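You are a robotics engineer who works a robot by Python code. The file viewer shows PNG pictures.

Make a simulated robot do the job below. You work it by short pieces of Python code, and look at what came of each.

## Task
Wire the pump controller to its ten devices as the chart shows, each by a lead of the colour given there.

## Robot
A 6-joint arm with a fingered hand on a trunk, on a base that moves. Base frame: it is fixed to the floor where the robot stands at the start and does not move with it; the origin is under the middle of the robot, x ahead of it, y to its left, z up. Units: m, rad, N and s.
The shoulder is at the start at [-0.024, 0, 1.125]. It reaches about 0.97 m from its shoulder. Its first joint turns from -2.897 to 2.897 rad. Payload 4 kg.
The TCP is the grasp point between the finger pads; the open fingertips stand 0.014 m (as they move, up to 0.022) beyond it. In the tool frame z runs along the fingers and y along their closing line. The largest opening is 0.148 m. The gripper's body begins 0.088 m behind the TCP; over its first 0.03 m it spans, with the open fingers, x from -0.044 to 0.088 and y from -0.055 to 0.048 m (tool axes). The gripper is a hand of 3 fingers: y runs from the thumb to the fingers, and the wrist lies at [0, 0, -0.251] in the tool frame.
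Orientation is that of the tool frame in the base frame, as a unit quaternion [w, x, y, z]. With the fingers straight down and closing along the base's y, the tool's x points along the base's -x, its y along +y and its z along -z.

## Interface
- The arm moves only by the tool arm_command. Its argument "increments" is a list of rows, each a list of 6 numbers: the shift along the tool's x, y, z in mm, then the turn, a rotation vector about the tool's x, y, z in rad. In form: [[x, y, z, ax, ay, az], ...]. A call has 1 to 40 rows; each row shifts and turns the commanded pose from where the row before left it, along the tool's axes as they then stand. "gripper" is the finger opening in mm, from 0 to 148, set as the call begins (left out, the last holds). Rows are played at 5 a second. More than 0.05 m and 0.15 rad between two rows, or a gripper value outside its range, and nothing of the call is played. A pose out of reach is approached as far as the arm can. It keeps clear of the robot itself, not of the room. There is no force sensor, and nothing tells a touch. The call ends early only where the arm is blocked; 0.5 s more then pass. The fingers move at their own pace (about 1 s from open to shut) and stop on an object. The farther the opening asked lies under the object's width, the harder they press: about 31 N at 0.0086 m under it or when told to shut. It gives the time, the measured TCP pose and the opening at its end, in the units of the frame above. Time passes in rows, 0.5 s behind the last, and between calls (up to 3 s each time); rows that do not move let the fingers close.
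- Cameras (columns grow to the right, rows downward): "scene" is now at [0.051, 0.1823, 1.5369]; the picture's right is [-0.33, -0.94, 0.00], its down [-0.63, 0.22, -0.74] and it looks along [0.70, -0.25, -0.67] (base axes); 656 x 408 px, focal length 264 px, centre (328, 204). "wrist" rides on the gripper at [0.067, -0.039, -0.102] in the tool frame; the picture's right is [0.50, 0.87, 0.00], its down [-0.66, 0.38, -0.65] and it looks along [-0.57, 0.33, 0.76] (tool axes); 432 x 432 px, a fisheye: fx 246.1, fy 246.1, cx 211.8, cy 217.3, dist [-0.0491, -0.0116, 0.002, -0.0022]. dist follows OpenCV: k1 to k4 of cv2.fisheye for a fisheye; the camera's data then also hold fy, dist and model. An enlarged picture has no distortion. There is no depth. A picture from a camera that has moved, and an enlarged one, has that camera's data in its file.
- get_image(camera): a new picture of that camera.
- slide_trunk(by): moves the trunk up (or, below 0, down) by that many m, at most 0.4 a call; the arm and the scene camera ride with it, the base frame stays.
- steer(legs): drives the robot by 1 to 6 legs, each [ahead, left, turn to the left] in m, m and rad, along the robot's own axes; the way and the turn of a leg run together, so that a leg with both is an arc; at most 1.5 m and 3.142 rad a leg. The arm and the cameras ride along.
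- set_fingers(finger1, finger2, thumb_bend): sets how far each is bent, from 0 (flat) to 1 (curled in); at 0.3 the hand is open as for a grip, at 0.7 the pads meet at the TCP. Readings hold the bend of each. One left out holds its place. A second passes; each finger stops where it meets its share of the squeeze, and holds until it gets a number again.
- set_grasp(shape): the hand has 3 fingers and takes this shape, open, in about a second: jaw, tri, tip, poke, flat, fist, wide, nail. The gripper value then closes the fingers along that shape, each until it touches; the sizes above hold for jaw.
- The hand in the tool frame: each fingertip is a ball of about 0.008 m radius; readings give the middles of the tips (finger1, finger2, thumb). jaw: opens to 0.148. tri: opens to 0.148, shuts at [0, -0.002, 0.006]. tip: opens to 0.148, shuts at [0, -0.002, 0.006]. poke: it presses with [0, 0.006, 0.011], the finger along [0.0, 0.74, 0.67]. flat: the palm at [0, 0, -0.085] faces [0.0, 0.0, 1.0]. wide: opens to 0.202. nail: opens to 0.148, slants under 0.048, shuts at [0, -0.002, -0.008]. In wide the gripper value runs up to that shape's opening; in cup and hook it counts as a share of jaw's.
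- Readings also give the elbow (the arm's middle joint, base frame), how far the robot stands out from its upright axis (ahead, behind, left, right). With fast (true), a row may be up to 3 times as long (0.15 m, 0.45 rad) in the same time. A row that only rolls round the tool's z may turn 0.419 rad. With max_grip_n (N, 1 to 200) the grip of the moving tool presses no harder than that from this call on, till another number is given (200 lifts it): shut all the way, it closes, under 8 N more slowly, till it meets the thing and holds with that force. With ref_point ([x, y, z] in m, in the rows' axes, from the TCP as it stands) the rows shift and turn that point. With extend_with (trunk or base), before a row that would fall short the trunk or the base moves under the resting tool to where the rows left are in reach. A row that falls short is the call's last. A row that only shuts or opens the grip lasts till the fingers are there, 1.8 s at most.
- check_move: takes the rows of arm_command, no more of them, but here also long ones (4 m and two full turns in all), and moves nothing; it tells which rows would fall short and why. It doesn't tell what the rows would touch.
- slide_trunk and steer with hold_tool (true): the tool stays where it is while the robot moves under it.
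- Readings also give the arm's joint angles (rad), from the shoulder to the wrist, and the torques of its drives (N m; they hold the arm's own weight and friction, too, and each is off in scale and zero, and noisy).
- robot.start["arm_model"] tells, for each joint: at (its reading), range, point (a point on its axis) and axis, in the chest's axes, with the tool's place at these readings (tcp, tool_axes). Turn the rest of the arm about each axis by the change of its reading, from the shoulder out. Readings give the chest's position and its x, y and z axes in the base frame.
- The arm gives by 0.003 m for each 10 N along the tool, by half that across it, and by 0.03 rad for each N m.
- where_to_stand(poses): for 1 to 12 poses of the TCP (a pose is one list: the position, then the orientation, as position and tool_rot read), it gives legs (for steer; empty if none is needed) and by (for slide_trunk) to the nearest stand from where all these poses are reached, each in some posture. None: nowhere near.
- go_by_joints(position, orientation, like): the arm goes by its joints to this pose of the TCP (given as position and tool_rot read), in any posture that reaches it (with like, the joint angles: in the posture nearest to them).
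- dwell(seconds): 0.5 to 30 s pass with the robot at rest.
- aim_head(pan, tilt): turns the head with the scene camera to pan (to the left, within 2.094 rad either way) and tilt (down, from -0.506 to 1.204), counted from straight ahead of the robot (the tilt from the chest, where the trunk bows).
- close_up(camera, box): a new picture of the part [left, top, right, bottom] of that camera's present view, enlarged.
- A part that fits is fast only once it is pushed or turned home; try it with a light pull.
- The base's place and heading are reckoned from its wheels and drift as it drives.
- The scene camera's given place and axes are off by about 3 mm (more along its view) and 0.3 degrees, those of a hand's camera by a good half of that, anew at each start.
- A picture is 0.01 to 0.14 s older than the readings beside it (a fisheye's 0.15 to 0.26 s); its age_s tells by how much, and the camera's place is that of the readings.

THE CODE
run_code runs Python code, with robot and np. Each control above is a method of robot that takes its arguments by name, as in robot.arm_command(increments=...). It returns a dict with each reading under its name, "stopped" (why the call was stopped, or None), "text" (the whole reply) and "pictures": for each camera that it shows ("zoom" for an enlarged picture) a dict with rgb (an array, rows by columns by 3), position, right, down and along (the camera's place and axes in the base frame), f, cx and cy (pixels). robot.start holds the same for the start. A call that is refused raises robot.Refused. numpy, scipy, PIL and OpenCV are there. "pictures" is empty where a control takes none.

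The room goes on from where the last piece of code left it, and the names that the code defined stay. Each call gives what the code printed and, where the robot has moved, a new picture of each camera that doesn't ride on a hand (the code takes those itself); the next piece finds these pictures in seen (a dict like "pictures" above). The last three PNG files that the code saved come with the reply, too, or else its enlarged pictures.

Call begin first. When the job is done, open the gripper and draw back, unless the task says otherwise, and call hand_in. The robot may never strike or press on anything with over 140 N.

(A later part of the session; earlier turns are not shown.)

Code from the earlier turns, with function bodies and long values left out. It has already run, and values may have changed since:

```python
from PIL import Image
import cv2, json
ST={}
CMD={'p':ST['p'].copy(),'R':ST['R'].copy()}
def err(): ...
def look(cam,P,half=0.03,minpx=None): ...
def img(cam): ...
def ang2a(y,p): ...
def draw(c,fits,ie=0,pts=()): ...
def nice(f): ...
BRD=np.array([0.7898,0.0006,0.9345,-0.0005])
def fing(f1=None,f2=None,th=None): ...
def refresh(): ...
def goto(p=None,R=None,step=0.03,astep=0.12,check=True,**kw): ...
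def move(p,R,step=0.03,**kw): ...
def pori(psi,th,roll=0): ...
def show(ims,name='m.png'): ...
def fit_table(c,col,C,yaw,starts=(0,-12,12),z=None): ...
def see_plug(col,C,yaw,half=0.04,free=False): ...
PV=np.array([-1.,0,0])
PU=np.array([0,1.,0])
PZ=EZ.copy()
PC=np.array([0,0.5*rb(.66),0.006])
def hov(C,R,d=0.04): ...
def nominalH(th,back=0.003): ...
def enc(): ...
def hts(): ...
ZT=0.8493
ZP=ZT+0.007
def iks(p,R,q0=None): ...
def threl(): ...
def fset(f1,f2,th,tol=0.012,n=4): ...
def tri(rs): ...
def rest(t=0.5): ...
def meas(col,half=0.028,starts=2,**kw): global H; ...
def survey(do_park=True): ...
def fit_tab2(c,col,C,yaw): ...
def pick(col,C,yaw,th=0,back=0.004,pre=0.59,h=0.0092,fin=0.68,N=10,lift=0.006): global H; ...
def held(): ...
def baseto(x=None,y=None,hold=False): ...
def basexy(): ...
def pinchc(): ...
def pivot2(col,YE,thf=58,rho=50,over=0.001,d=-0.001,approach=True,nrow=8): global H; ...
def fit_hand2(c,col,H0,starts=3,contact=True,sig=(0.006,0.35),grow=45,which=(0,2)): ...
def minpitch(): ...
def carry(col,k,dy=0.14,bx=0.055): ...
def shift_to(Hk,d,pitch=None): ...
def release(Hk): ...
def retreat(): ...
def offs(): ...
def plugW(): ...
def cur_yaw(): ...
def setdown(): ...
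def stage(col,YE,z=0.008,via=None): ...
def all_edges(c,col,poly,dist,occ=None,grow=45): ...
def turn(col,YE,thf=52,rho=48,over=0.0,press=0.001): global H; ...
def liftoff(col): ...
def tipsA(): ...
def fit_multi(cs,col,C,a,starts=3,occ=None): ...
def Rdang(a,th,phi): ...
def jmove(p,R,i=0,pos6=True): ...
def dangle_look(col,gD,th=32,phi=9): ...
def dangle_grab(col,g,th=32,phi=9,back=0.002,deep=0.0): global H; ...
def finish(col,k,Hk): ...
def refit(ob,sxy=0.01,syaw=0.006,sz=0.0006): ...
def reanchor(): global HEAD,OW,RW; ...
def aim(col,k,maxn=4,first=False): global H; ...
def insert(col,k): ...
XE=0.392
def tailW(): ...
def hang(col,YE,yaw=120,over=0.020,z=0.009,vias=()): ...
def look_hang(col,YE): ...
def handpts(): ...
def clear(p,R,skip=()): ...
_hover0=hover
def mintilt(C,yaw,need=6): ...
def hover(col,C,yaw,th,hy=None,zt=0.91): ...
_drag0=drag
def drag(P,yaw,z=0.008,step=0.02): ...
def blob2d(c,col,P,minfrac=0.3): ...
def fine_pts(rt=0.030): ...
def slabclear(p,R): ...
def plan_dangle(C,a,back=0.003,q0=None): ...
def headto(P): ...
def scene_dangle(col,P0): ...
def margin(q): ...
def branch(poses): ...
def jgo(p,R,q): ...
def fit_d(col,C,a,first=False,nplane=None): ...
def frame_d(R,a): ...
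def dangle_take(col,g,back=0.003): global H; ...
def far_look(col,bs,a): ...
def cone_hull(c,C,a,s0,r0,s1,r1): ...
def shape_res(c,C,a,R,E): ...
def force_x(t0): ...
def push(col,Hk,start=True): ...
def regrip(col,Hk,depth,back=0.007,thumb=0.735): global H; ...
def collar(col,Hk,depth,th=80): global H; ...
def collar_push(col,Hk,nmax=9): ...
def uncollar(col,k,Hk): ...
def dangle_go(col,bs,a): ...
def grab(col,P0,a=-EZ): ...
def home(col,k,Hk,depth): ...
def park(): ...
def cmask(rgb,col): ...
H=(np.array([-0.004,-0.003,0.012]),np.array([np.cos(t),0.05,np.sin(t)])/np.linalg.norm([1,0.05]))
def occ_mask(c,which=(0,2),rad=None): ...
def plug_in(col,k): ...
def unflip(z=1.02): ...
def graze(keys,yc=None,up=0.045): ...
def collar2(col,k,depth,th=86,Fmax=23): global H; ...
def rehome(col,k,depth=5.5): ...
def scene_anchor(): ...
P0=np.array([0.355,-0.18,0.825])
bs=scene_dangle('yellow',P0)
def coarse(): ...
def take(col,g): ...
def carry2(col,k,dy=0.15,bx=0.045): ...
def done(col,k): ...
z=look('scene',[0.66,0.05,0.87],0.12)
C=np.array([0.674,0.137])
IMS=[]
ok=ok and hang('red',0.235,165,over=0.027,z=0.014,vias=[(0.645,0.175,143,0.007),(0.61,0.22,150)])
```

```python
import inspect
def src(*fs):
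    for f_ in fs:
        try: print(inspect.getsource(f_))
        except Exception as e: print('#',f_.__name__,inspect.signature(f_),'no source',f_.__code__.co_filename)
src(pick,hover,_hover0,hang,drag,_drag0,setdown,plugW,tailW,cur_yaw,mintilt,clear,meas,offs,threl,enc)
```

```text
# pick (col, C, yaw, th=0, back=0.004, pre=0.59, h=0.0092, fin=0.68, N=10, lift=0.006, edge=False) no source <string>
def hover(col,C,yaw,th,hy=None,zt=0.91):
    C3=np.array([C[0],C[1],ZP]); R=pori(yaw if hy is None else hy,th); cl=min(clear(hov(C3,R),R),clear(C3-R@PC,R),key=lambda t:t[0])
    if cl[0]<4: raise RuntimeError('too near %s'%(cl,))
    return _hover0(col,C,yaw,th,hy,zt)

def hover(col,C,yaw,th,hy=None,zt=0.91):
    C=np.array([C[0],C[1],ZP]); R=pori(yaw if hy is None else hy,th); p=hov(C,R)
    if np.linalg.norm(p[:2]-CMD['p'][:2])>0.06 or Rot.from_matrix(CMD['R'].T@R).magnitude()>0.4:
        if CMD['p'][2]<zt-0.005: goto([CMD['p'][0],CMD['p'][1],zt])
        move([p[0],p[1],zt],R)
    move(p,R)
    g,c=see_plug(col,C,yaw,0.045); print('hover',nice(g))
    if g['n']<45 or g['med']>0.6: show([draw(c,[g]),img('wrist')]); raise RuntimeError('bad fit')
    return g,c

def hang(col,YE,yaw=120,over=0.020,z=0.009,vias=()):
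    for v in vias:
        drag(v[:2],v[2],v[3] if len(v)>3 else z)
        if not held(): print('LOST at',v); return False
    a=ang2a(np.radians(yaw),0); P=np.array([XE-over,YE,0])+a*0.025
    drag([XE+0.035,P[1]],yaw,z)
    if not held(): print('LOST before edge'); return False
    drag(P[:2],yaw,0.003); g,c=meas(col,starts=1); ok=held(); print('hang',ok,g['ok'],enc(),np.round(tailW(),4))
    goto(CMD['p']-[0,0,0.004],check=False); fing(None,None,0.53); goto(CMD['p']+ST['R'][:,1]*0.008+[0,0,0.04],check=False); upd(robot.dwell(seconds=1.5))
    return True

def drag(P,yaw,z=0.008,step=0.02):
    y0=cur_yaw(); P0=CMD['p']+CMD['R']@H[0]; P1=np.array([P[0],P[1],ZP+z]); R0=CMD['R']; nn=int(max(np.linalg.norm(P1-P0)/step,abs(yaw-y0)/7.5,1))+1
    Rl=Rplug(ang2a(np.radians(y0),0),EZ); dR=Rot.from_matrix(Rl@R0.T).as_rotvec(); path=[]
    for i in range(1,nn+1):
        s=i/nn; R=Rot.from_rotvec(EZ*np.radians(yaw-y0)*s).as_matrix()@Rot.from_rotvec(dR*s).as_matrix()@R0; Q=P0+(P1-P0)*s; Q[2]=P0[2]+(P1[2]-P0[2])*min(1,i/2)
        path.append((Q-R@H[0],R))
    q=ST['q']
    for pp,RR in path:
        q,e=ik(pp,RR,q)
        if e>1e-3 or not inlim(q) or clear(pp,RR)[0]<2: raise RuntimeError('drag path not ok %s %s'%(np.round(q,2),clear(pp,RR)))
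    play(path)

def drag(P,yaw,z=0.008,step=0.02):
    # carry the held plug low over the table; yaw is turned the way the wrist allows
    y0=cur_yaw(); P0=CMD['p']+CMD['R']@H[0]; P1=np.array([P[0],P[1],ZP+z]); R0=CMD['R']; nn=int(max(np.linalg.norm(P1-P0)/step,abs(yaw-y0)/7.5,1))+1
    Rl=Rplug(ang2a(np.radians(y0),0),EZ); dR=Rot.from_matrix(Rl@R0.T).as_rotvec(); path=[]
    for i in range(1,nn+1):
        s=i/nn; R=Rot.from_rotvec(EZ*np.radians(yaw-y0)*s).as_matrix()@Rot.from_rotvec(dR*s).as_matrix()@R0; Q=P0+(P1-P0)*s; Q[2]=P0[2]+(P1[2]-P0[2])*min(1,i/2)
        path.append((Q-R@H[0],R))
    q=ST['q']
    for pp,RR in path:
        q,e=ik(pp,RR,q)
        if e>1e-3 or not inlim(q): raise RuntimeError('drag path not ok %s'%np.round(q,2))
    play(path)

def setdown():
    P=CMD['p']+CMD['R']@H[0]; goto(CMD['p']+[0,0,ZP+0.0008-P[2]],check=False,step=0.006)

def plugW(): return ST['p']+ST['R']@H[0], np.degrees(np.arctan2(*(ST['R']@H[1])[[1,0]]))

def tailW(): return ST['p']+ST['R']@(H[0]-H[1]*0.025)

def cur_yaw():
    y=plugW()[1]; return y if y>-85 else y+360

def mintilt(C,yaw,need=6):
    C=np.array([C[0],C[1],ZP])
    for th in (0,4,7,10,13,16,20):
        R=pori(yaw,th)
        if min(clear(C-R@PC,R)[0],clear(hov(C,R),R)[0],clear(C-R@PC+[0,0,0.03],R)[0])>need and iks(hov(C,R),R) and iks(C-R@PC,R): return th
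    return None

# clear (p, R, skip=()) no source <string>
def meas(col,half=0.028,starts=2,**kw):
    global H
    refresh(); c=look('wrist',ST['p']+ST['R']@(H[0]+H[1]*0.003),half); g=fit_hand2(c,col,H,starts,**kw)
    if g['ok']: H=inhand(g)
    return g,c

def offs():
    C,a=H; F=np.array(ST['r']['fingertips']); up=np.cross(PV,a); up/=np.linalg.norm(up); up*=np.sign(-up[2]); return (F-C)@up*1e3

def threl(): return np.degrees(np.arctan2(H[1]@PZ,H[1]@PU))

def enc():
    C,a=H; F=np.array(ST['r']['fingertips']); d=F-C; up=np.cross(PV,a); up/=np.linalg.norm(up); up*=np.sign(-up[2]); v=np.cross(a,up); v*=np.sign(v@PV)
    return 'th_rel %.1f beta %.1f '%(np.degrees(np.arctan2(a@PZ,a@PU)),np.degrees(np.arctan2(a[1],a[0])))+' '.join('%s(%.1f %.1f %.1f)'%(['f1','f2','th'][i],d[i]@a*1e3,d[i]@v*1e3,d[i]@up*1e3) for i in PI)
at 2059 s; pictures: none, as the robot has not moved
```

```python
refresh(); print(held(), np.round(CMD['p'],3), np.round(ST['q'],2), np.round(ST['r']['fingertips'],4), enc())
IMS=[img('wrist'), look('wrist',ST['p']+ST['R']@H[0],0.035), look('scene',ST['p']-[0,0,0.03],0.12)]
show(IMS)
```

```text
True [0.681 0.152 0.93 ] [ 0.05  0.65  0.    0.84  0.01  1.44 -1.12] [[ 0.0058  0.0069  0.0054]
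 [-0.0079  0.0058  0.0069]
 [-0.0002 -0.0165  0.0077]] th_rel 0.0 beta 0.0 th(5.8 -10.0 1.8) f2(-1.9 12.3 2.6) f1(11.8 13.4 4.1)
at 2059 s; pictures: m.png
```

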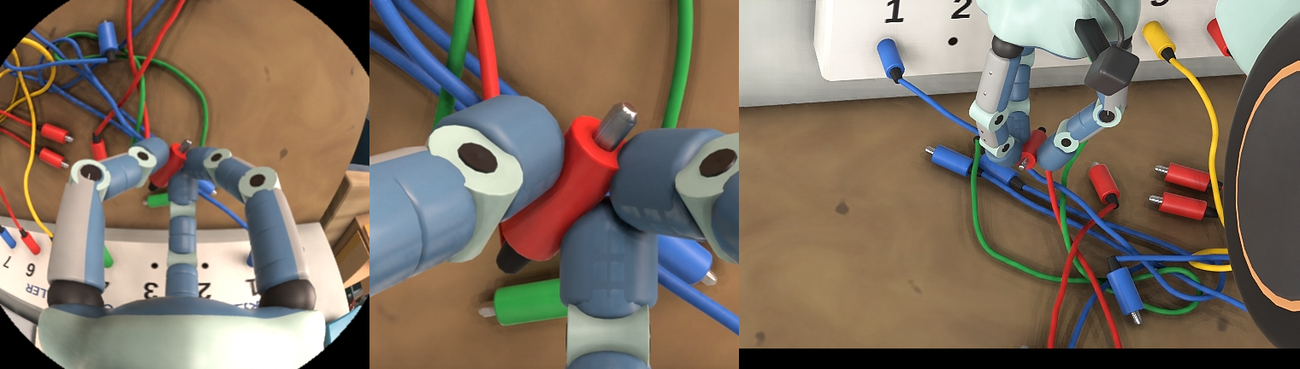

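```python
IMS=[]
best=None
for t in (0,-20,-35):
    a0=np.cos(np.radians(t))*PU+np.sin(np.radians(t))*PZ
    H=(pinchc()-a0*0.004,a0); g,c=meas('red',starts=2); print(t,g['ok'],g['n'],len(g['E'][0]),enc(),np.round(plugW()[0],3),plugW()[1])
    IMS.append(draw(c,[g]))
    if best is None or g['n']>best[0]: best=(g['n'],H)
H=best[1]; show(IMS)
```

```text
0 True 49 95 th_rel 6.9 beta 7.5 th(5.3 -12.5 6.7) f2(0.5 10.7 6.6) f1(13.9 10.0 9.7) [0.685 0.145 0.915] 142.92665120288487
-20 True 53 97 th_rel 4.3 beta 6.6 th(5.7 -12.3 6.1) f2(0.5 10.7 6.3) f1(14.1 10.2 8.8) [0.685 0.145 0.915] 143.8108816204629
-35 True 54 97 th_rel 4.6 beta 6.6 th(5.6 -12.4 6.0) f2(0.4 10.7 6.2) f1(14.0 10.2 8.8) [0.685 0.145 0.915] 143.77441926822576
at 2059 s; pictures: m.png
```

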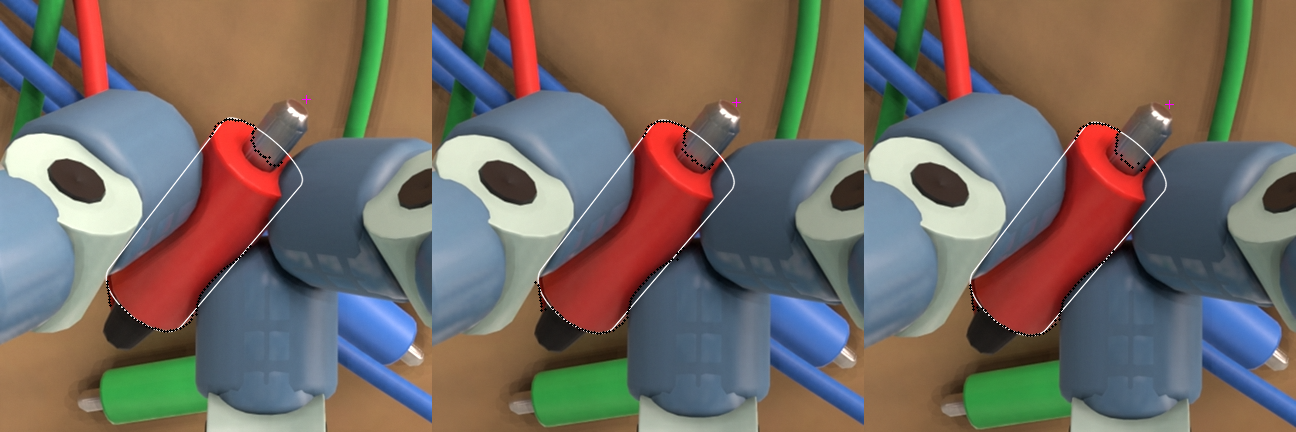

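```python
IMS=[]
drag([0.675,0.152],143,0.03); print(held())
ok=hang('red',0.235,168,over=0.026,z=0.014,vias=[(0.645,0.18,143,0.016),(0.60,0.22,150)])
print(ok)
IMS.append(img('wrist')); show(IMS)
```

```text
True
hang True True th_rel 3.9 beta 4.6 th(4.9 -11.2 3.5) f2(-1.0 11.6 3.8) f1(12.6 11.7 6.2) [0.3647 0.2342 0.8608]
True
at 2071 s; pictures: scene, m.png
```

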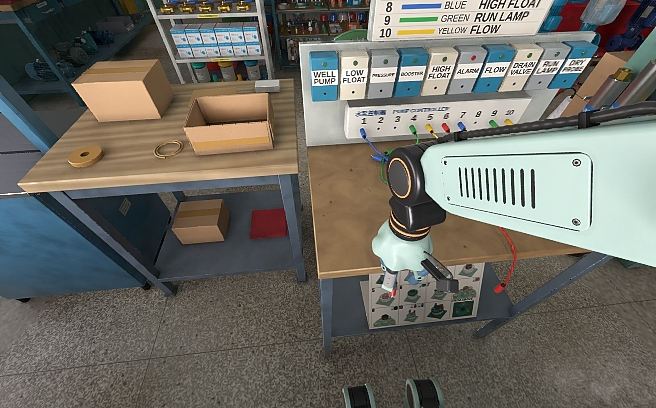

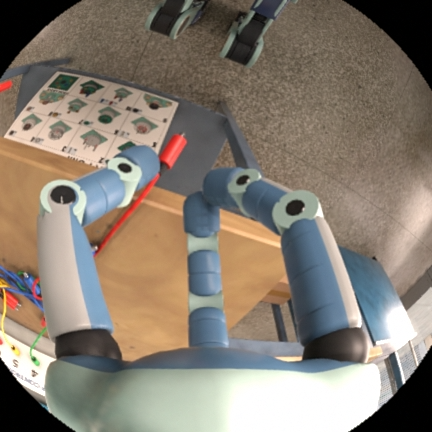

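```python
IMS=[]
goto(CMD['p']+[0,0,0.06]); baseto(-0.08,0.41); print(basexy())
P0=np.array([XE-0.045,0.238,0.84]); headto(P0); bs=scene_dangle('red',P0); print(bs and (np.round(bs['P'],3),bs['el']))
show(IMS)
```

```text
Traceback (most recent call last):
  File "code210", line 2, in <module>
    goto(CMD['p']+[0,0,0.06]); baseto(-0.08,0.41); print(basexy())
    ~~~~^^^^^^^^^^^^^^^^^^^^^
  File "code37", line 30, in goto
    if qs is None: raise RuntimeError('path not ok')
                   ^^^^^^^^^^^^^^^^^^^^^^^^^^^^^^^^^
RuntimeError: path not ok
at 2071 s; pictures: none, as the robot has not moved
```

```python
IMS=[]
print(np.round(ST['q'],2),np.round(CMD['p'],3),basexy())
baseto(-0.08,0.36,hold=True); print(basexy(),np.round(ST['q'],2),np.round(CMD['p'],3))
goto(CMD['p']+[0,0,0.06])
P0=np.array([XE-0.045,0.238,0.84]); headto(P0); bs=scene_dangle('red',P0); print(bs and (np.round(bs['P'],3),bs['el']))
IMS.append(img('wrist'))
show(IMS)
```

```text
[-0.22 -0.19  0.    2.23 -0.03  0.98 -1.26] [0.336 0.254 0.909] [0.0602 0.1918]
[-0.0805  0.3621] [ 0.24  0.16  0.    1.75  0.04  1.1  -1.74] [0.338 0.259 0.909]
(array([0.374, 0.216, 0.788]), np.float64(2.0307817413145504))
at 2079 s; pictures: scene, m.png
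```

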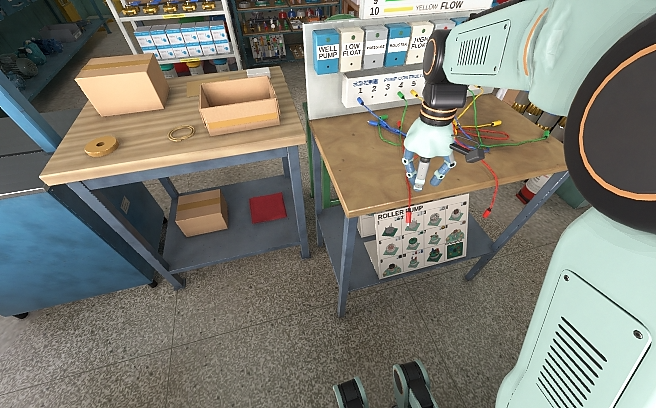

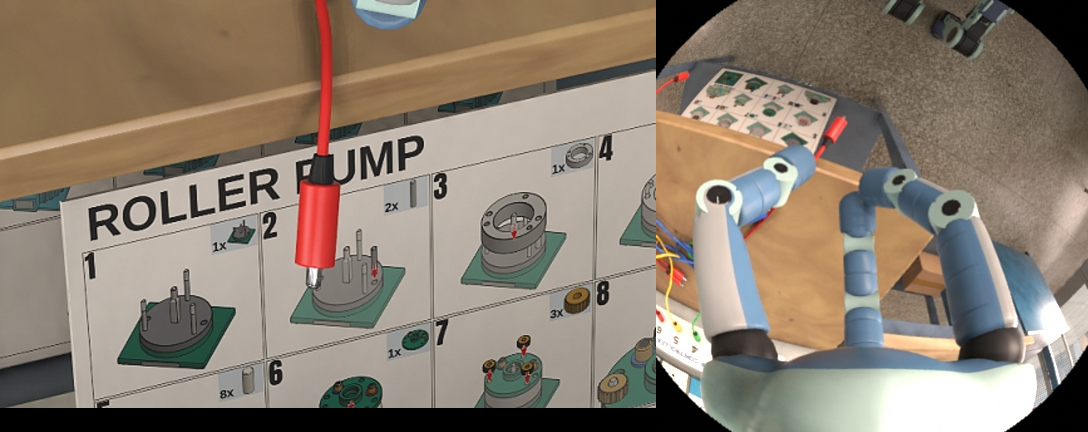

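```python
IMS=[]
def tri_hang(col,bs,P0):
    c=look('wrist',P0,0.07); b=blob2d(c,col,P0)
    C,e=tri([(b['o'],b['d']),(bs['o'],bs['d'])]); v=np.cross(b['n'],bs['n']); nv=np.linalg.norm(v); v/=nv; v*=np.sign(v@np.array([-0.7,0,-0.7]))
    print(' tri_hang',np.round(C,3),'miss %.1f'%(e[0]*2e3),np.round(v,2),'%.2f'%nv); return C,v,nv
C,v,nv=tri_hang('red',bs,np.array([0.345,0.225,0.825]))
bs['P']=bs['o']+bs['d']*((XE-0.04)-bs['o'][0])/bs['d'][0]; print(bs['P'])
a0=np.array([-0.75,0.15,-0.6]); a0/=np.linalg.norm(a0)
g=dangle_go('red',bs,a0); show(IMS)
```

```text
tri_hang [0.352 0.232 0.818] miss 4.3 [-0.61  0.17 -0.78] 0.42
[0.352  0.2348 0.8209]
 plan 37 0 3.3 margin 0.69 [ 0.4   0.27  0.    1.65  0.36  1.11 -2.14]
 tri [0.3515 0.2311 0.8155] miss 3.7 [-0.61  0.18 -0.77]
 fit True [0.3542 0.2313 0.8153] [-0.63  0.17 -0.75] 135/147 standoff 37.8
at 2082 s; pictures: scene, m.png
```

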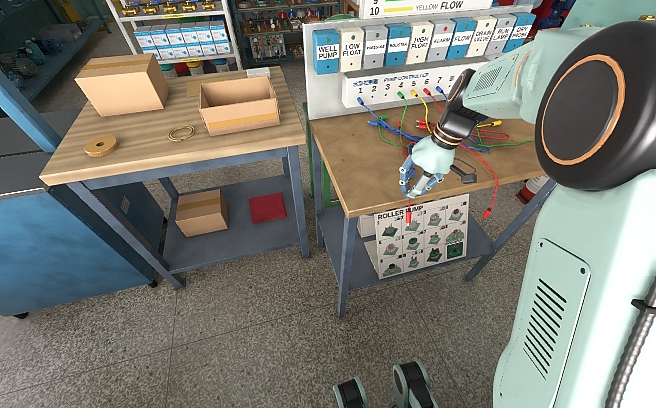

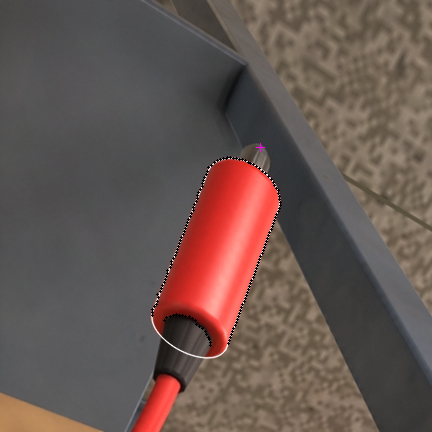

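```python
IMS=[]
ok=take('red',g); print(ok,np.round(offs(),1)); show(IMS)
```

```text
plan 37 0 6.1
 fit True [0.3534 0.2303 0.8179] [-0.63  0.17 -0.76] 184/184 standoff 38.6
 in True th_rel 38.5 beta 0.6 th(-3.0 -15.1 0.1) f2(-8.6 14.7 -3.6) f1(2.3 14.6 4.5) [-1.3 -0.5  0.2]
 closed True th_rel 43.6 beta -1.2 th(-2.8 -13.2 -0.3) f2(-10.7 12.2 -3.9) f1(1.5 11.0 6.5)
True [ 6.5 -3.9 -0.3]
at 2090 s; pictures: scene, m.png
```

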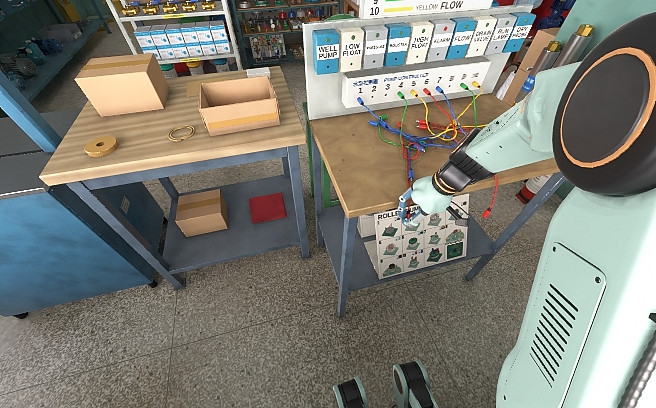

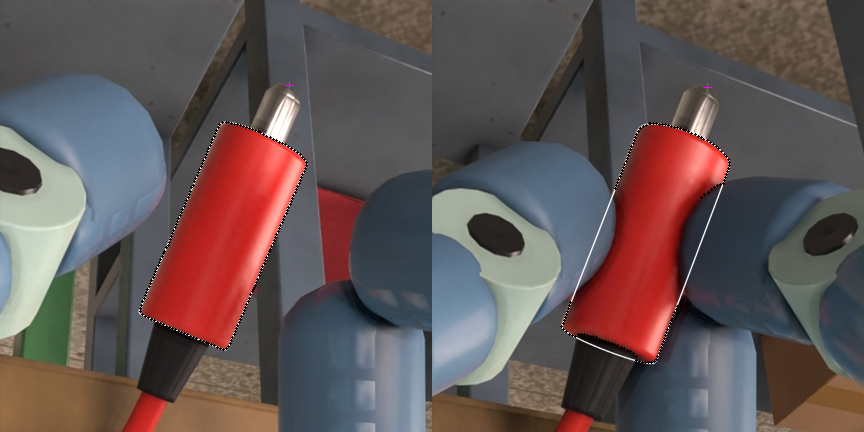

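```python
IMS=[]
carry2('red',3); IMS.append(img('wrist')); show(IMS)
```

```text
carry True th_rel 46.6 beta -1.8 th(-3.0 -12.9 0.5) f2(-10.9 12.5 -3.4) f1(2.3 10.0 8.1)
coarse drift [0.2 4.7]
carry True th_rel 47.7 beta -1.5 th(-3.0 -12.9 0.3) f2(-9.9 11.5 -3.7) f1(2.2 10.0 8.0)
[0.29 0.36 0.   1.6  1.   0.29 0.44] (np.float64(7.9), 'panel')
at 2110 s; pictures: scene, m.png
```

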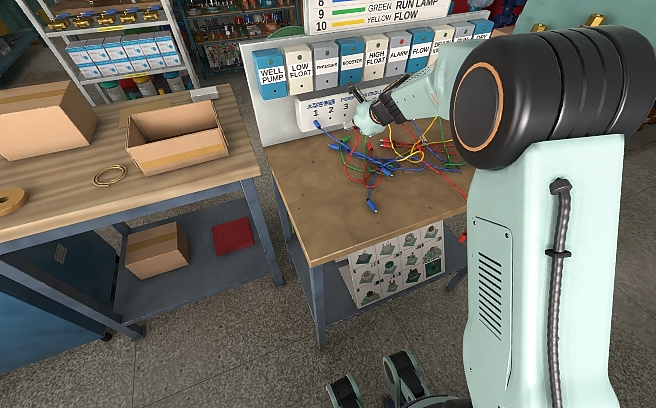

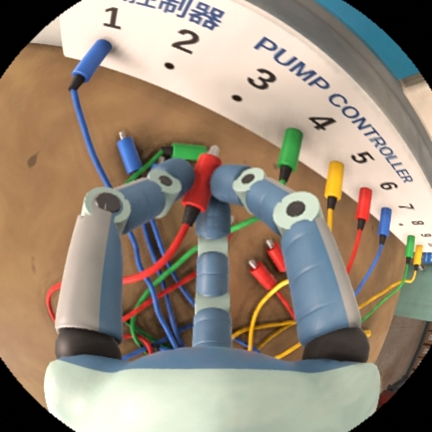

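```python
IMS=[]
ok,Hk=plug_in('red',3); print(ok); show(IMS)
```

```text
aim True 103/124 [3, 2] [ 1.8 -0.9  0.1  3. ] res 0.1 tip [-40.2   1.9   1. ] ang [-0.4 -0.8] th 48.9
aim True 111/128 [3, 2] [-1.4  0.1 -0.2  0.4] res 0.2 tip [-8.3 -0.7 -0.4] ang [0.1 1. ] th 48.2
  push True tip [2.  0.2 0.2] ang [-0.3 -0. ] F 0.5 ex 1.0 slip 0.2 gap 20.2
  push True tip [ 2.3 -0.3  0.3] ang [-0.3 -0.5] F 1.7 ex -1.0 slip 0.3 gap 20.3
  push True tip [ 3.9 -0.3  0.3] ang [ 0.6 -0.7] F 2.8 ex -1.7 slip 0.5 gap 19.7
  push True tip [5.  0.1 1.5] ang [ 0.4 -0.8] F 6.6 ex -2.5 slip 1.1 gap 18.0
  push True tip [ 5.4 -0.3 -0.2] ang [-0.6 -2. ] F 7.9 ex -4.1 slip 1.6 gap 17.1
  push True tip [7.2 0.1 0.8] ang [-1.   0.2] F 6.1 ex -2.5 slip 3.9 gap 12.7
  push True tip [6.6 0.7 0.9] ang [-0.5  0.9] F 6.4 ex -3.4 slip 6.1 gap 12.3
  push True tip [ 8.3  1.5 -0.3] ang [-0.   1.3] F 4.6 ex -1.6 slip 8.7 gap 8.5
('in', np.float64(8.277152207935256))
 loose True [ 5.2 -0.3 -0.8] [-2.4  3. ]
  0N/41.6 1N/39.7 3N/38.3 7N/38.7 14N/38.2 13N/33.6 16N/33.2 wig 18N/32.3 25N/32.8
final True 131 [10.  -0.2 -0.1] [1.   0.03 0.04]
True
at 2137 s; pictures: scene, m.png
```

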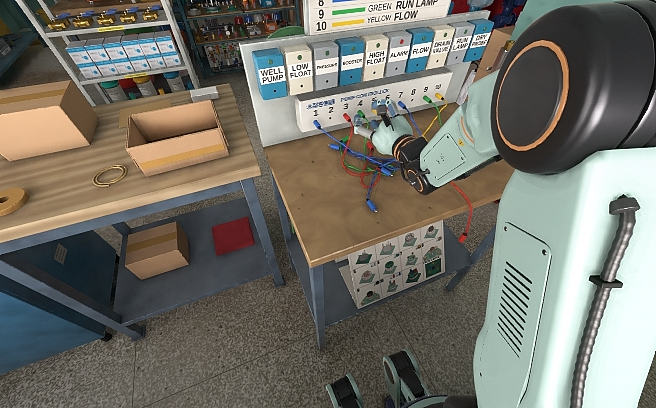

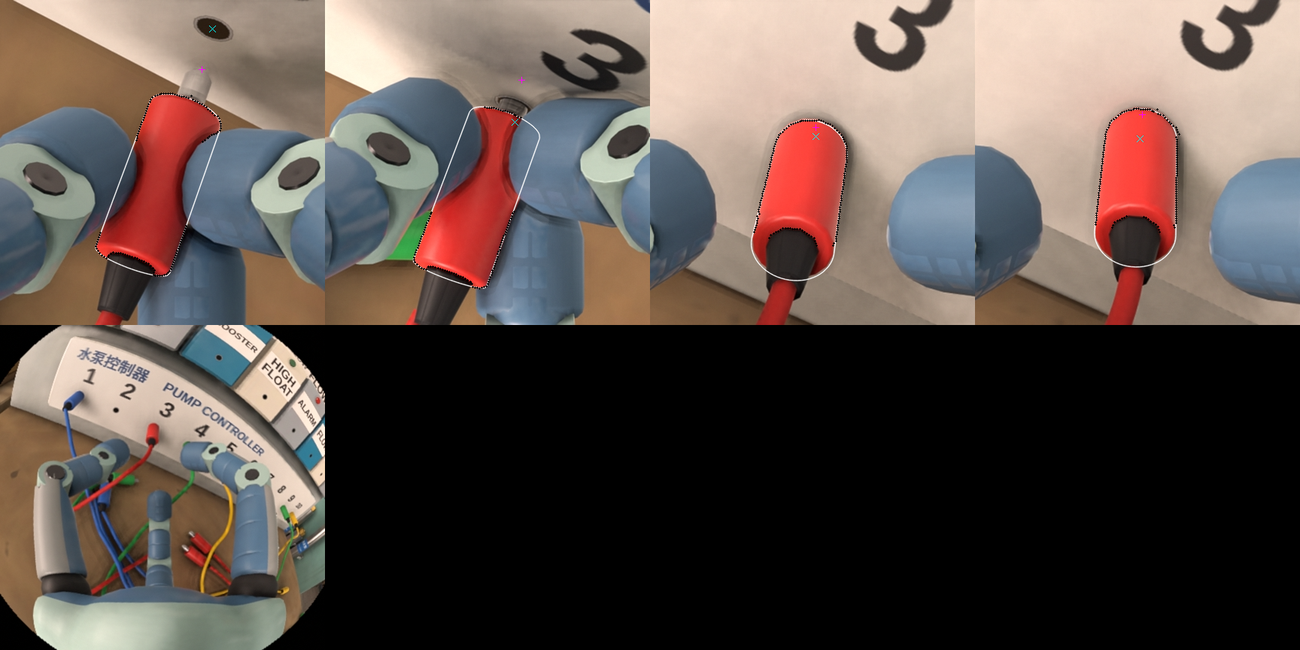

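```python
IMS=[]
done('red',3); show(IMS,'g.png'); b=survey(); print(b)
```

```text
(np.float64(11.9), 'panel')
red [0.716 0.074] -11 1291
blue [0.75  0.183] 30 1609
blue [0.745 0.153] -25 678
blue [0.698 0.138] -132 1578
blue [0.63  0.093] 37 1737
blue [0.626 0.05 ] -113 996
blue [0.587 0.09 ] -160 1407
blue [0.485 0.189] -180 1266
green [0.775 0.136] -55 1197
green [ 0.55  -0.368] -67 602
yellow [ 0.686 -0.113] -15 796
yellow [ 0.65  -0.137] 77 647
yellow [ 0.643 -0.246] -72 1586
yellow [ 0.638 -0.035] -37 1014
[('red', array([0.7155, 0.0742]), np.float64(-11.424602977559543), np.int32(1291)), ('blue', array([0.7501, 0.1828]), np.float64(29.780027115282383), np.int32(1609)), ('blue', array([0.7451, 0.1531]), np.float64(-25.129470456340318), np.int32(678)), ('blue', array([0.6977, 0.1379]), np.float64(-132.32868223145047), np.int32(1578)), ('blue', array([0.6301, 0.0931]), np.float64(36.65651656136295), np.int32(1737)), ('blue', array([0.6264, 0.0503]), np.float64(-112.51842730909756), np.int32(996)), ('blue', array([0.5867, 0.0895]), np.float64(-159.60546607928626), np.int32(1407)), ('blue', array([0.4854, 0.1894]), np.float64(-179.74435497814937), np.int32(1266)), ('green', array([0.7747, 0.1356]), np.float64(-55.11097719799057), np.int32(1197)), ('green', array([ 0.5495, -0.3683]), np.float64(-66.68240969647461), np.int32(602)), ('yellow', array([ 0.686 , -0.1134]), np.float64(-15.388720393209576), np.int32(796)), ('yellow', array([ 0.65  , -0.1375]), np.float64(76.96250108678088), np.int32(647)), ('yellow', array([ 0.6431, -0.2457]), np.float64(-72.45259125033566), np.int32(1586)), ('yellow', array([ 0.6381, -0.0355]), np.float64(-36.83751451941), np.int32(1014))]
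at 2150 s; pictures: scene, g.png, o.png
```

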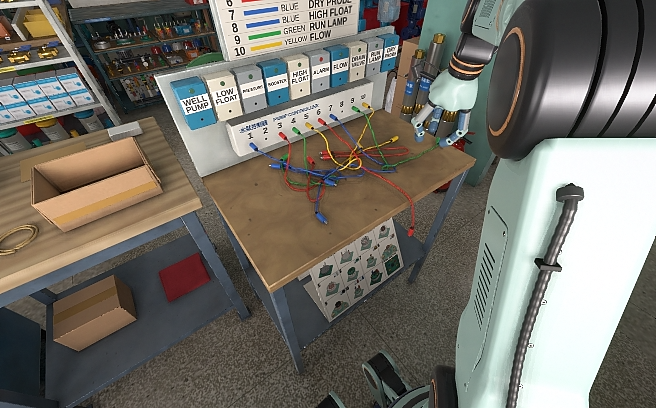

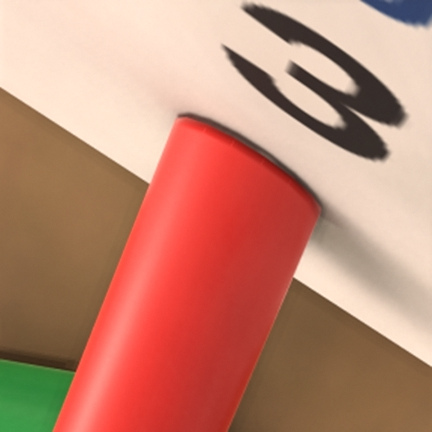

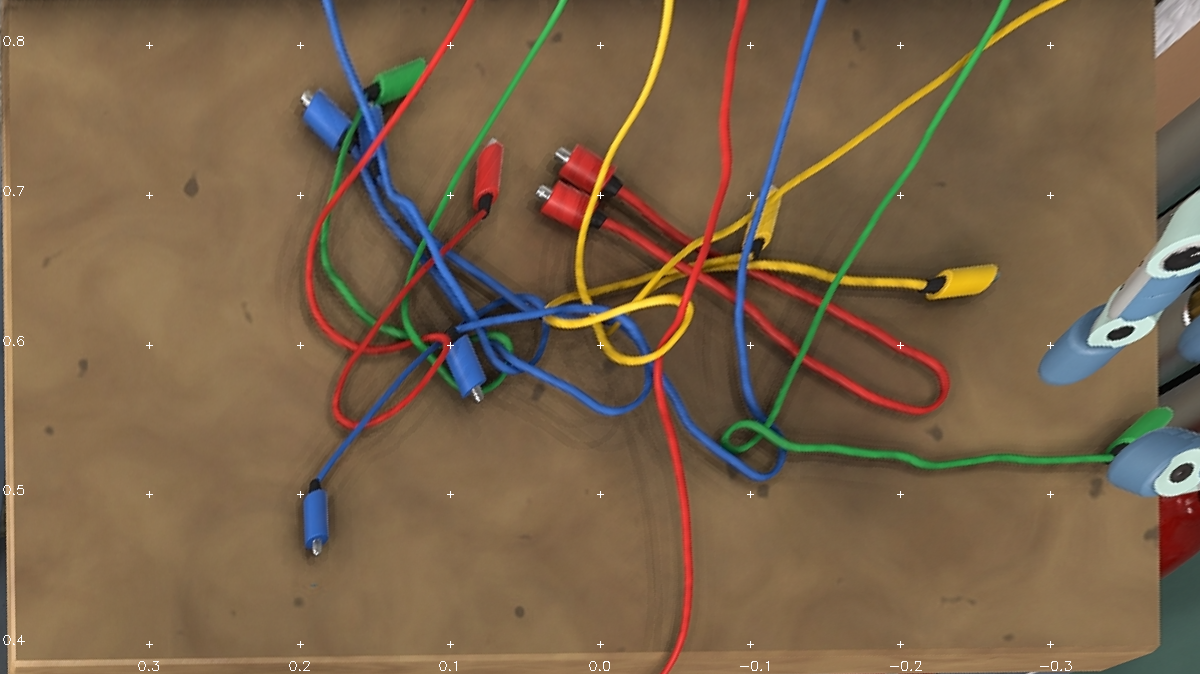

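```python
IMS=[]
baseto(0.06,0.17); coarse()
R=pori(60,5); move([0.66,0.03,1.0],R); rest()
IMS=[img('wrist'),look('wrist',[0.69,0.01,0.857],0.07),look('wrist',[0.62,0.02,0.857],0.09)]
show(IMS)
```

```text
coarse drift [1.2 0.3]
at 2156 s; pictures: scene, m.png
```

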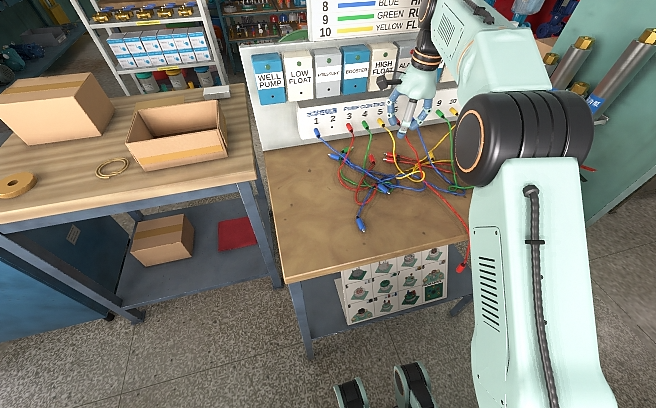

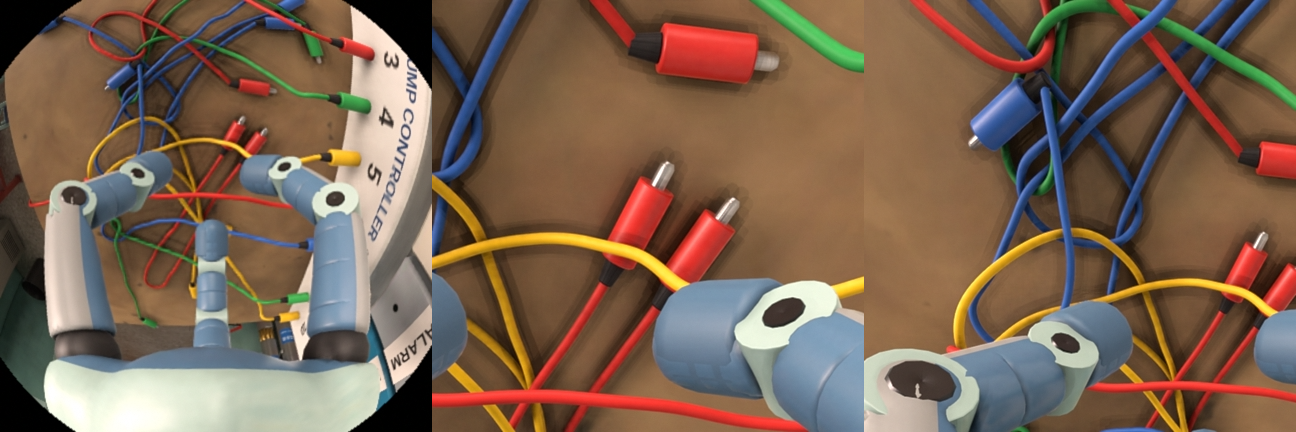

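```python
import dis
def decomp(f):
    out=[];line=None
    for ins in dis.get_instructions(f):
        ln=ins.positions.lineno if ins.positions else None
        if ln!=line: out.append('\n%s:'%ln); line=ln
        if ins.opname.startswith(('LOAD_','STORE_')): out.append(('=>' if ins.opname.startswith('STORE') else '')+str(ins.argrepr).replace(' + NULL','').replace('|self','').replace('NULL + ',''))
        elif ins.opname in('BINARY_OP','COMPARE_OP'): out.append('<'+ins.argrepr+'>')
        elif ins.opname.startswith('CALL'): out.append('()%s'%ins.arg)
        elif ins.opname in('BINARY_SUBSCR',): out.append('[]')
        elif ins.opname.startswith(('POP_JUMP','RETURN','UNARY','BUILD_LIST')): out.append(ins.opname.lower())
    print(' '.join(out))
decomp(pick); decomp(hov); decomp(see_plug); decomp(nominalH); decomp(fset); print(PC,PU,PV,PZ,ZP,ZT)
```

```text
1: 
3: fset 0.705 0.705 0.55 0.016 3 ('tol', 'n') ()5 hover col, C yaw, th ()4 =>g, c fing None None pre ()3 
4: pori g 'yaw' [] th ()2 =>R ang2a np radians g 'yaw' [] ()1 0 ()2 =>a, R None None 1 [] =>lat, h 0.0012 th <*> 20 </> <+> =>h 
5: R PC np array build_list (-0.007, 0.004, 0.006) ()1 <-> <@> 2 [] =>up 
6: np r_ g 'C' [] None 2 ZP [] a, back <*> <-> lat 0.002 <*> <+> =>Pp 
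7: goto Pp build_list (0, 0, 0.028) <+> R PC <@> <-> R, N ('max_grip_n',) ()3 goto Pp build_list (0, 0, 0.012) <+> R PC <@> <-> R 0.008 ('step',) ()3 rest ()0 
8: look 'wrist' g 'C' [] 0.03 ()3 =>c fit_tab2 c, col g 'C' [] g 'yaw' [] ()4 =>g2 
9: g2 'ok' [] pop_jump_if_false np linalg norm g2 'C' [] g 'C' [] <-> ()1 0.006 <bool(>)> pop_jump_if_false print '  down fit bad' nice g2 ()1 ()2 IMS append draw c g2 build_list ()2 ()1 g =>g2 
10: edge pop_jump_if_false find_edge g 'C' [] 1 [] ()1 
11: c 'position' [] g2 'C' [] c 'position' [] <-> =>d =>o o d ZP o 2 [] <-> <*> d 2 [] </> <+> =>C 
12: C, a back <*> <-> lat 0.001 <*> <+> =>tgt ZT h <+> up <+> 0.0005 <+> tgt 2 => 
13: tgt R PC <@> <-> ST 'p' [] <-> =>dp CMD 'p' [] ST 'p' [] <-> =>e goto CMD 'p' [] dp <+> 0.3 e <*> <-> R False 0.005 ('check', 'step') ()4 
14: fing None None 0.635 ()3 hts ()0 =>h1 fing None None fin ()3 np array ST 'r' [] 'fingertips' [] ()1 =>F 
15: F (2, 1) [] -0.0205 <bool(<)> pop_jump_if_false goto CMD 'p' [] build_list (0, 0, 0.001) <+> False ('check',) ()2 fing None None fin ()3 
16: hts ()0 =>h2 
17: lift pop_jump_if_false goto CMD 'p' [] 0 0 lift build_list <+> 0.003 ('step',) ()2 
18: nominalH th, back ()2 =>H H 0 [] build_list (0, 0.003, 0.001) <+> H 1 [] =>H meas col ()1 =>g3 =>c print 'pick' g3 'ok' [] 'z %.1f' g3 'C' [] 2 [] ZP <-> 1000.0 <*> <%> enc ()0 h1 h2 ()6 
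19: IMS append draw c g3 build_list ()2 ()1 g3 'ok' [] pop_jump_if_false held ()0 return_value

4: 
5: PC QOFF <+> =>q, R CAMT q <-> <@> =>v, v np linalg norm v ()1 </=> =>v, C v, d <*> <+> R, q <@> <-> return_value

21: 
22: refresh ()0 look 'wrist' C, half ()3 =>c blob_init c, col np array C ()1 yaw ()4 =>C1, y1 
23: fit_table c, col C1, y1 ()4 c return_value

28: 
29: np radians th ()1 =>t PC PU np cos t ()1 <*> PZ np sin t ()1 <*> <+> back <*> <+> PU np sin t ()1 <*> PZ np cos t ()1 <*> <-> 0.0025 <*> <-> PU np cos t ()1 <*> PZ np sin t ()1 <*> <+> return_value

1: 
2: range n ()1 =>i 
3: fing f1, f2 th ()3 np array ST 'r' [] 'bend' [] ()1 =>b 
4: all tol <code object <genexpr> at 0x7f54fed90290, file "code104", line 4> zip f1, f2 th b ()2 ()0 ()1 pop_jump_if_true return_const 
2: 
5: print 'fset short' b ()2 return_const
[ 0.     -0.0095  0.006 ] [1. 0. 0.] [-0.  1.  0.] [0. 0. 1.] 0.8563000000000001 0.8493
at 2156 s; pictures: none, as the robot has not moved
```

```python
def pick2(col,C,yaw,th=0,back=0.003,pre=0.59,h=0.0092,fin=0.68,N=10,lift=0.008,slide=None,side=0.0,g=None,zs=0.026,hy=None):
    global H
    fset(0.705,0.705,0.55,tol=0.016,n=3)
    if g is None: g,c=hover(col,C,yaw,th)
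    fing(None,None,pre)
    R=pori(g['yaw'],th); a=ang2a(np.radians(g['yaw']),0); lat=R[:,1]; h=h+0.0012*th/20
    up=(R@(PC-np.array([-0.007,0.004,0.006])))[2]
    Pp=np.r_[g['C'][:2],ZP]-a*back+lat*(0.002+side)
    if slide is not None:
        s=np.r_[slide,0]; p=Pp+s+[0,0,zs]-R@PC; print(' slide clear',clear(p,R),clear(p+[0,0,0.06],R))
        if CMD['p'][2]<p[2]+0.055: goto([CMD['p'][0],CMD['p'][1],p[2]+0.06])
        move(p+[0,0,0.06],R); goto(p,R,step=0.015)
    goto(Pp+[0,0,zs]-R@PC,R,max_grip_n=N,step=0.012); goto(Pp+[0,0,0.016 if side else 0.012]-R@PC,R,step=0.008); rest()
    c=look('wrist',g['C'],0.03); g2=fit_tab2(c,col,g['C'],g['yaw']); IMS.append(draw(c,[g2]))
    if not g2['ok'] or np.linalg.norm(g2['C']-g['C'])>0.008: print('  down fit bad',nice(g2)); g2=g
    o=c['position']; d=g2['C']-o; C=o+d*(ZP-o[2])/d[2]
    tgt=C-a*back+lat*0.001; tgt[2]=ZT+h+up+0.0005
    dp=tgt-R@PC-ST['p']; e=CMD['p']-ST['p']; pf=CMD['p']+dp-0.3*e
    if side:
        goto(pf+lat*side,R,check=False,step=0.004); goto(pf-lat*0.001,R,check=False,step=0.004)
    else: goto(pf,R,check=False,step=0.005)
    fing(None,None,0.635); h1=hts(); fing(None,None,fin); F=np.array(ST['r']['fingertips'])
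    if F[2,1]<-0.0205: goto(CMD['p']+[0,0,0.001],check=False); fing(None,None,fin)
    h2=hts()
    if lift: goto(CMD['p']+[0,0,lift],step=0.003)
    H=nominalH(th,back); H=(H[0]+[0,0.003,0.001],H[1]); g3,c=meas(col); print('pick',g3['ok'],'z %.1f'%((g3['C'][2]-ZP)*1e3),enc(),h1,h2)
    IMS.append(draw(c,[g3])); return held()
IMS=[]
c=look('wrist',[0.692,0.024,ZP],0.035); g=fit_table(c,'red',np.array([0.692,0.024,ZP]),60); print(nice(g)); IMS.append(draw(c,[g]))
c=look('wrist',[0.715,0.012,ZP],0.035); g_=fit_table(c,'red',np.array([0.715,0.012,ZP]),60); print(nice(g_)); IMS.append(draw(c,[g_]))
for th in (0,5,10):
    R=pori(g['yaw'],th); a=ang2a(np.radians(g['yaw']),0)
    print(th,[clear(g['C']+a*s+[0,0,z]-R@PC,R) for s in (0,0.035) for z in (0,0.026,0.08)])
show(IMS)
```

```text
C [0.6936 0.0242 0.854 ] yaw 60.2 pitch -13.6 n 121 med 0.28
C [0.7164 0.0122 0.8571] yaw 55.8 pitch -6.8 n 131 med 0.13
0 [(np.float64(-7.0), 5), (np.float64(-6.8), 5), (np.float64(10.0), 5), (np.float64(-19.9), 5), (np.float64(-11.5), 4), (np.float64(7.8), 4)]
5 [(np.float64(-1.0), 5), (np.float64(-10.2), 5), (np.float64(12.0), 5), (np.float64(-19.3), 5), (np.float64(-8.6), 4), (np.float64(10.5), 4)]
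10 [(np.float64(3.0), 6), (np.float64(-10.9), 5), (np.float64(14.1), 5), (np.float64(-17.2), 5), (np.float64(-4.1), 4), (np.float64(13.2), 4)]
at 2156 s; pictures: m.png
```

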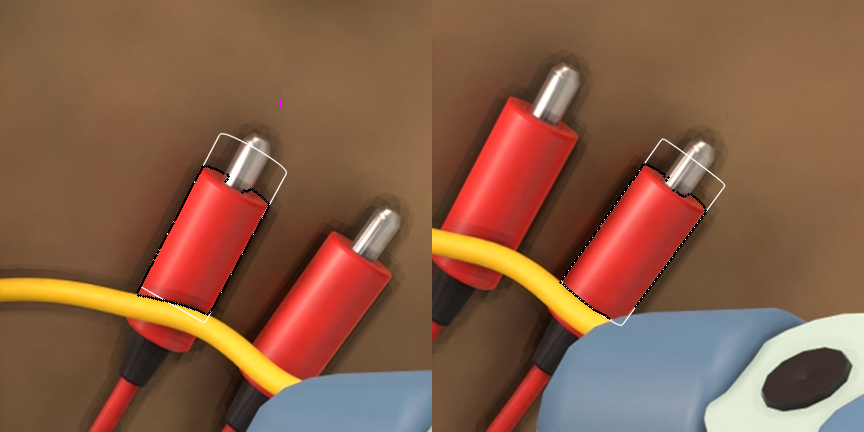

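```python
fset(0.705,0.705,0.55,tol=0.016,n=3); F=np.array(ST['r']['fingertips']); print(np.round(F,4))
a=ang2a(np.radians(59),0); C1=np.array([0.6936,0.0242,ZP])-a*0.006; C2=np.array([0.7164,0.0122,ZP])-a*0.006
V=(C1+C2)/2; print(C1,C2,V)
for yaw in (10,25,40,60):
  for th in (15,22,30,38):
    R=pori(yaw,th); W=(R@F.T).T; 
    pts=[V+[0,0,0.003],V+[0,0,0.026],V+[0,0.04,0.026],V+[0,0.04,0.08],V+[-0.035,0.022,0.003]]
    print(yaw,th,np.round((W[:,2]-W[1,2])*1e3,1),[clear(P-R@F[1],R)[0] for P in pts],len(iks(V-R@F[1],R)))
```

```text
[[ 0.007   0.0043  0.0058]
 [-0.0078  0.0043  0.0071]
 [ 0.0002 -0.0358  0.0061]]
[0.6905 0.0191 0.8563] [0.7133 0.0071 0.8563] [0.7019 0.0131 0.8563]
10 15 [5.1 0.  3. ] [np.float64(1.8), np.float64(1.0), np.float64(-5.5), np.float64(19.8), np.float64(25.5)] 1
10 22 [6.7 0.  3.9] [np.float64(3.0), np.float64(6.0), np.float64(1.7), np.float64(23.7), np.float64(32.4)] 2
10 30 [8.5 0.  4.9] [np.float64(8.6), np.float64(13.4), np.float64(10.6), np.float64(26.3), np.float64(41.6)] 2
10 38 [10.1  0.   5.7] [np.float64(16.7), np.float64(21.5), np.float64(19.6), np.float64(27.6), np.float64(51.5)] 2
25 15 [5.1 0.  3. ] [np.float64(6.5), np.float64(5.9), np.float64(0.7), np.float64(23.0), np.float64(21.8)] 1
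25 22 [6.7 0.  3.9] [np.float64(7.9), np.float64(10.4), np.float64(3.4), np.float64(25.9), np.float64(28.1)] 2
25 30 [8.5 0.  4.9] [np.float64(9.2), np.float64(13.8), np.float64(9.1), np.float64(27.5), np.float64(36.8)] 2
25 38 [10.1  0.   5.7] [np.float64(14.0), np.float64(19.1), np.float64(16.3), np.float64(29.1), np.float64(46.3)] 1
40 15 [5.1 0.  3. ] [np.float64(-1.9), np.float64(-2.9), np.float64(5.2), np.float64(22.5), np.float64(23.3)] 2
40 22 [6.7 0.  3.9] [np.float64(2.4), np.float64(5.5), np.float64(9.3), np.float64(26.3), np.float64(27.5)] 2
40 30 [8.5 0.  4.9] [np.float64(10.6), np.float64(15.1), np.float64(10.8), np.float64(27.6), np.float64(34.2)] 1
40 38 [10.1  0.   5.7] [np.float64(13.6), np.float64(18.8), np.float64(14.6), np.float64(29.2), np.float64(42.2)] 1
60 15 [5.1 0.  3. ] [np.float64(-3.9), np.float64(-5.0), np.float64(-2.9), np.float64(21.7), np.float64(32.4)] 1
60 22 [6.7 0.  3.9] [np.float64(-2.5), np.float64(1.2), np.float64(5.7), np.float64(26.0), np.float64(32.6)] 1
60 30 [8.5 0.  4.9] [np.float64(4.2), np.float64(9.7), np.float64(15.4), np.float64(29.3), np.float64(35.0)] 1
60 38 [10.1  0.   5.7] [np.float64(13.3), np.float64(18.5), np.float64(15.7), np.float64(30.7), np.float64(39.2)] 2
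at 2159 s; pictures: scene
```

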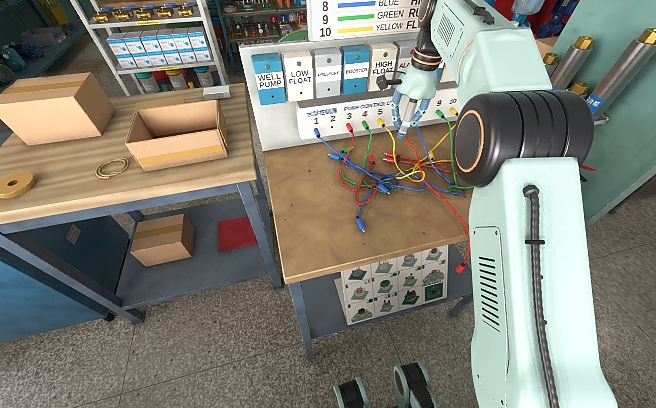

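```python
R=pori(45,33); f2=F[1].copy()
pts=[V+[0,0.04,0.09],V+[0,0.04,0.03],V+[0,0,0.026],V+[0,0,0.0035],V+[-0.036,0.024,0.0035],V+[-0.030,0.02,0.03]]
print([(clear(P-R@f2,R)[0],round(slabclear(P-R@f2,R),1)) for P in pts])
hp=handpts(); print(type(hp),len(hp))
if min(clear(P-R@f2,R)[0] for P in pts)>7:
    move(pts[0]-R@f2,R); goto(pts[1]-R@f2,R,step=0.015); goto(pts[2]-R@f2,R,step=0.012); rest()
    c=look('wrist',V,0.04); im=draw(c,[],pts=[V,C1,C2]); print(np.round(err()[0],1))
    show([im,img('wrist')])
```

```text
[(np.float64(31.7), np.float64(89.4)), (np.float64(15.1), np.float64(29.4)), (np.float64(17.0), np.float64(25.4)), (np.float64(12.2), np.float64(2.9)), (np.float64(37.4), np.float64(2.9)), (np.float64(36.2), np.float64(29.4))]
<class 'tuple'> 2
[ 0.9 -1.1 -0.1]
at 2164 s; pictures: scene, m.png
```

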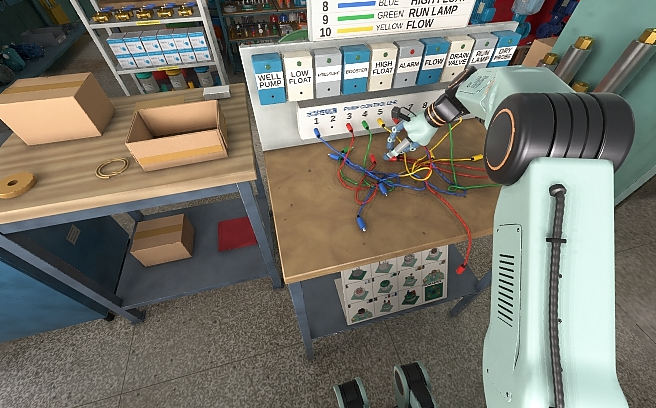

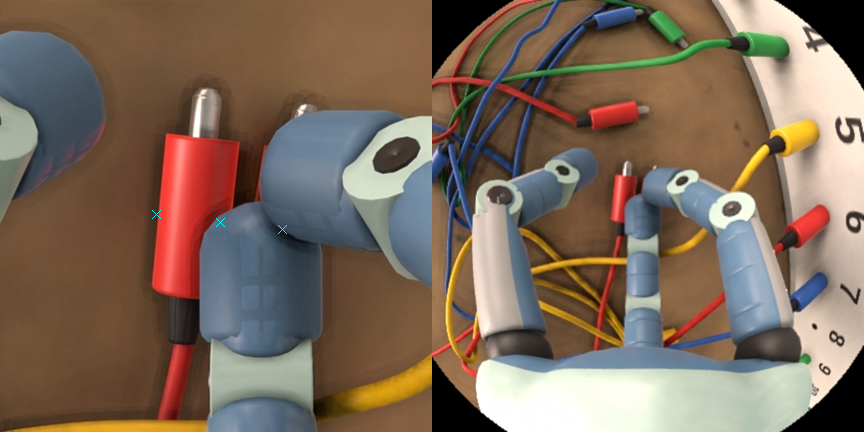

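```python
c=look('wrist',V,0.035); g=fit_tab2(c,'red',C1+[0.005,-0.004,0],58); print(nice(g)); im=draw(c,[g])
o=c['position']; d=g['C']-o; Cn=o+d*(ZP-o[2])/d[2]; a=ang2a(np.radians(g['yaw']),0); rt=np.array([a[1],-a[0],0]); V2=Cn+rt*0.0125-a*0.002; print(Cn,V2,clear(V2+[0,0,0.0035]-R@f2,R))
if g['ok'] and clear(V2+[0,0,0.0035]-R@f2,R)[0]>4:
    e=CMD['p']-ST['p']
    goto(V2+[0,0,0.018]-R@f2+0.7*e,R,step=0.008); goto(V2+[0,0,0.0035]-R@f2+0.7*e,R,step=0.004,check=False); print(np.round(err()[0],1))
    im2=look('wrist',V2,0.04)
    goto(V2-rt*0.042+[0,0,0.0035]-R@f2+0.7*e,R,step=0.008,check=False); print(np.round(err()[0],1))
    goto(CMD['p']+rt*0.004+[0,0,0.02],R,step=0.008); rest()
    show([im,im2,img('wrist')])
```

```text
C [0.6981 0.016  0.8577] yaw 63.9 pitch 0.4 n 126 med 0.19
[0.6983 0.0157 0.8563] [0.7087 0.0084 0.8563] (np.float64(6.4), 6)
[-0.3 -1.   2.7]
[ 0.4 -0.7  2.5]
at 2170 s; pictures: scene, m.png
```

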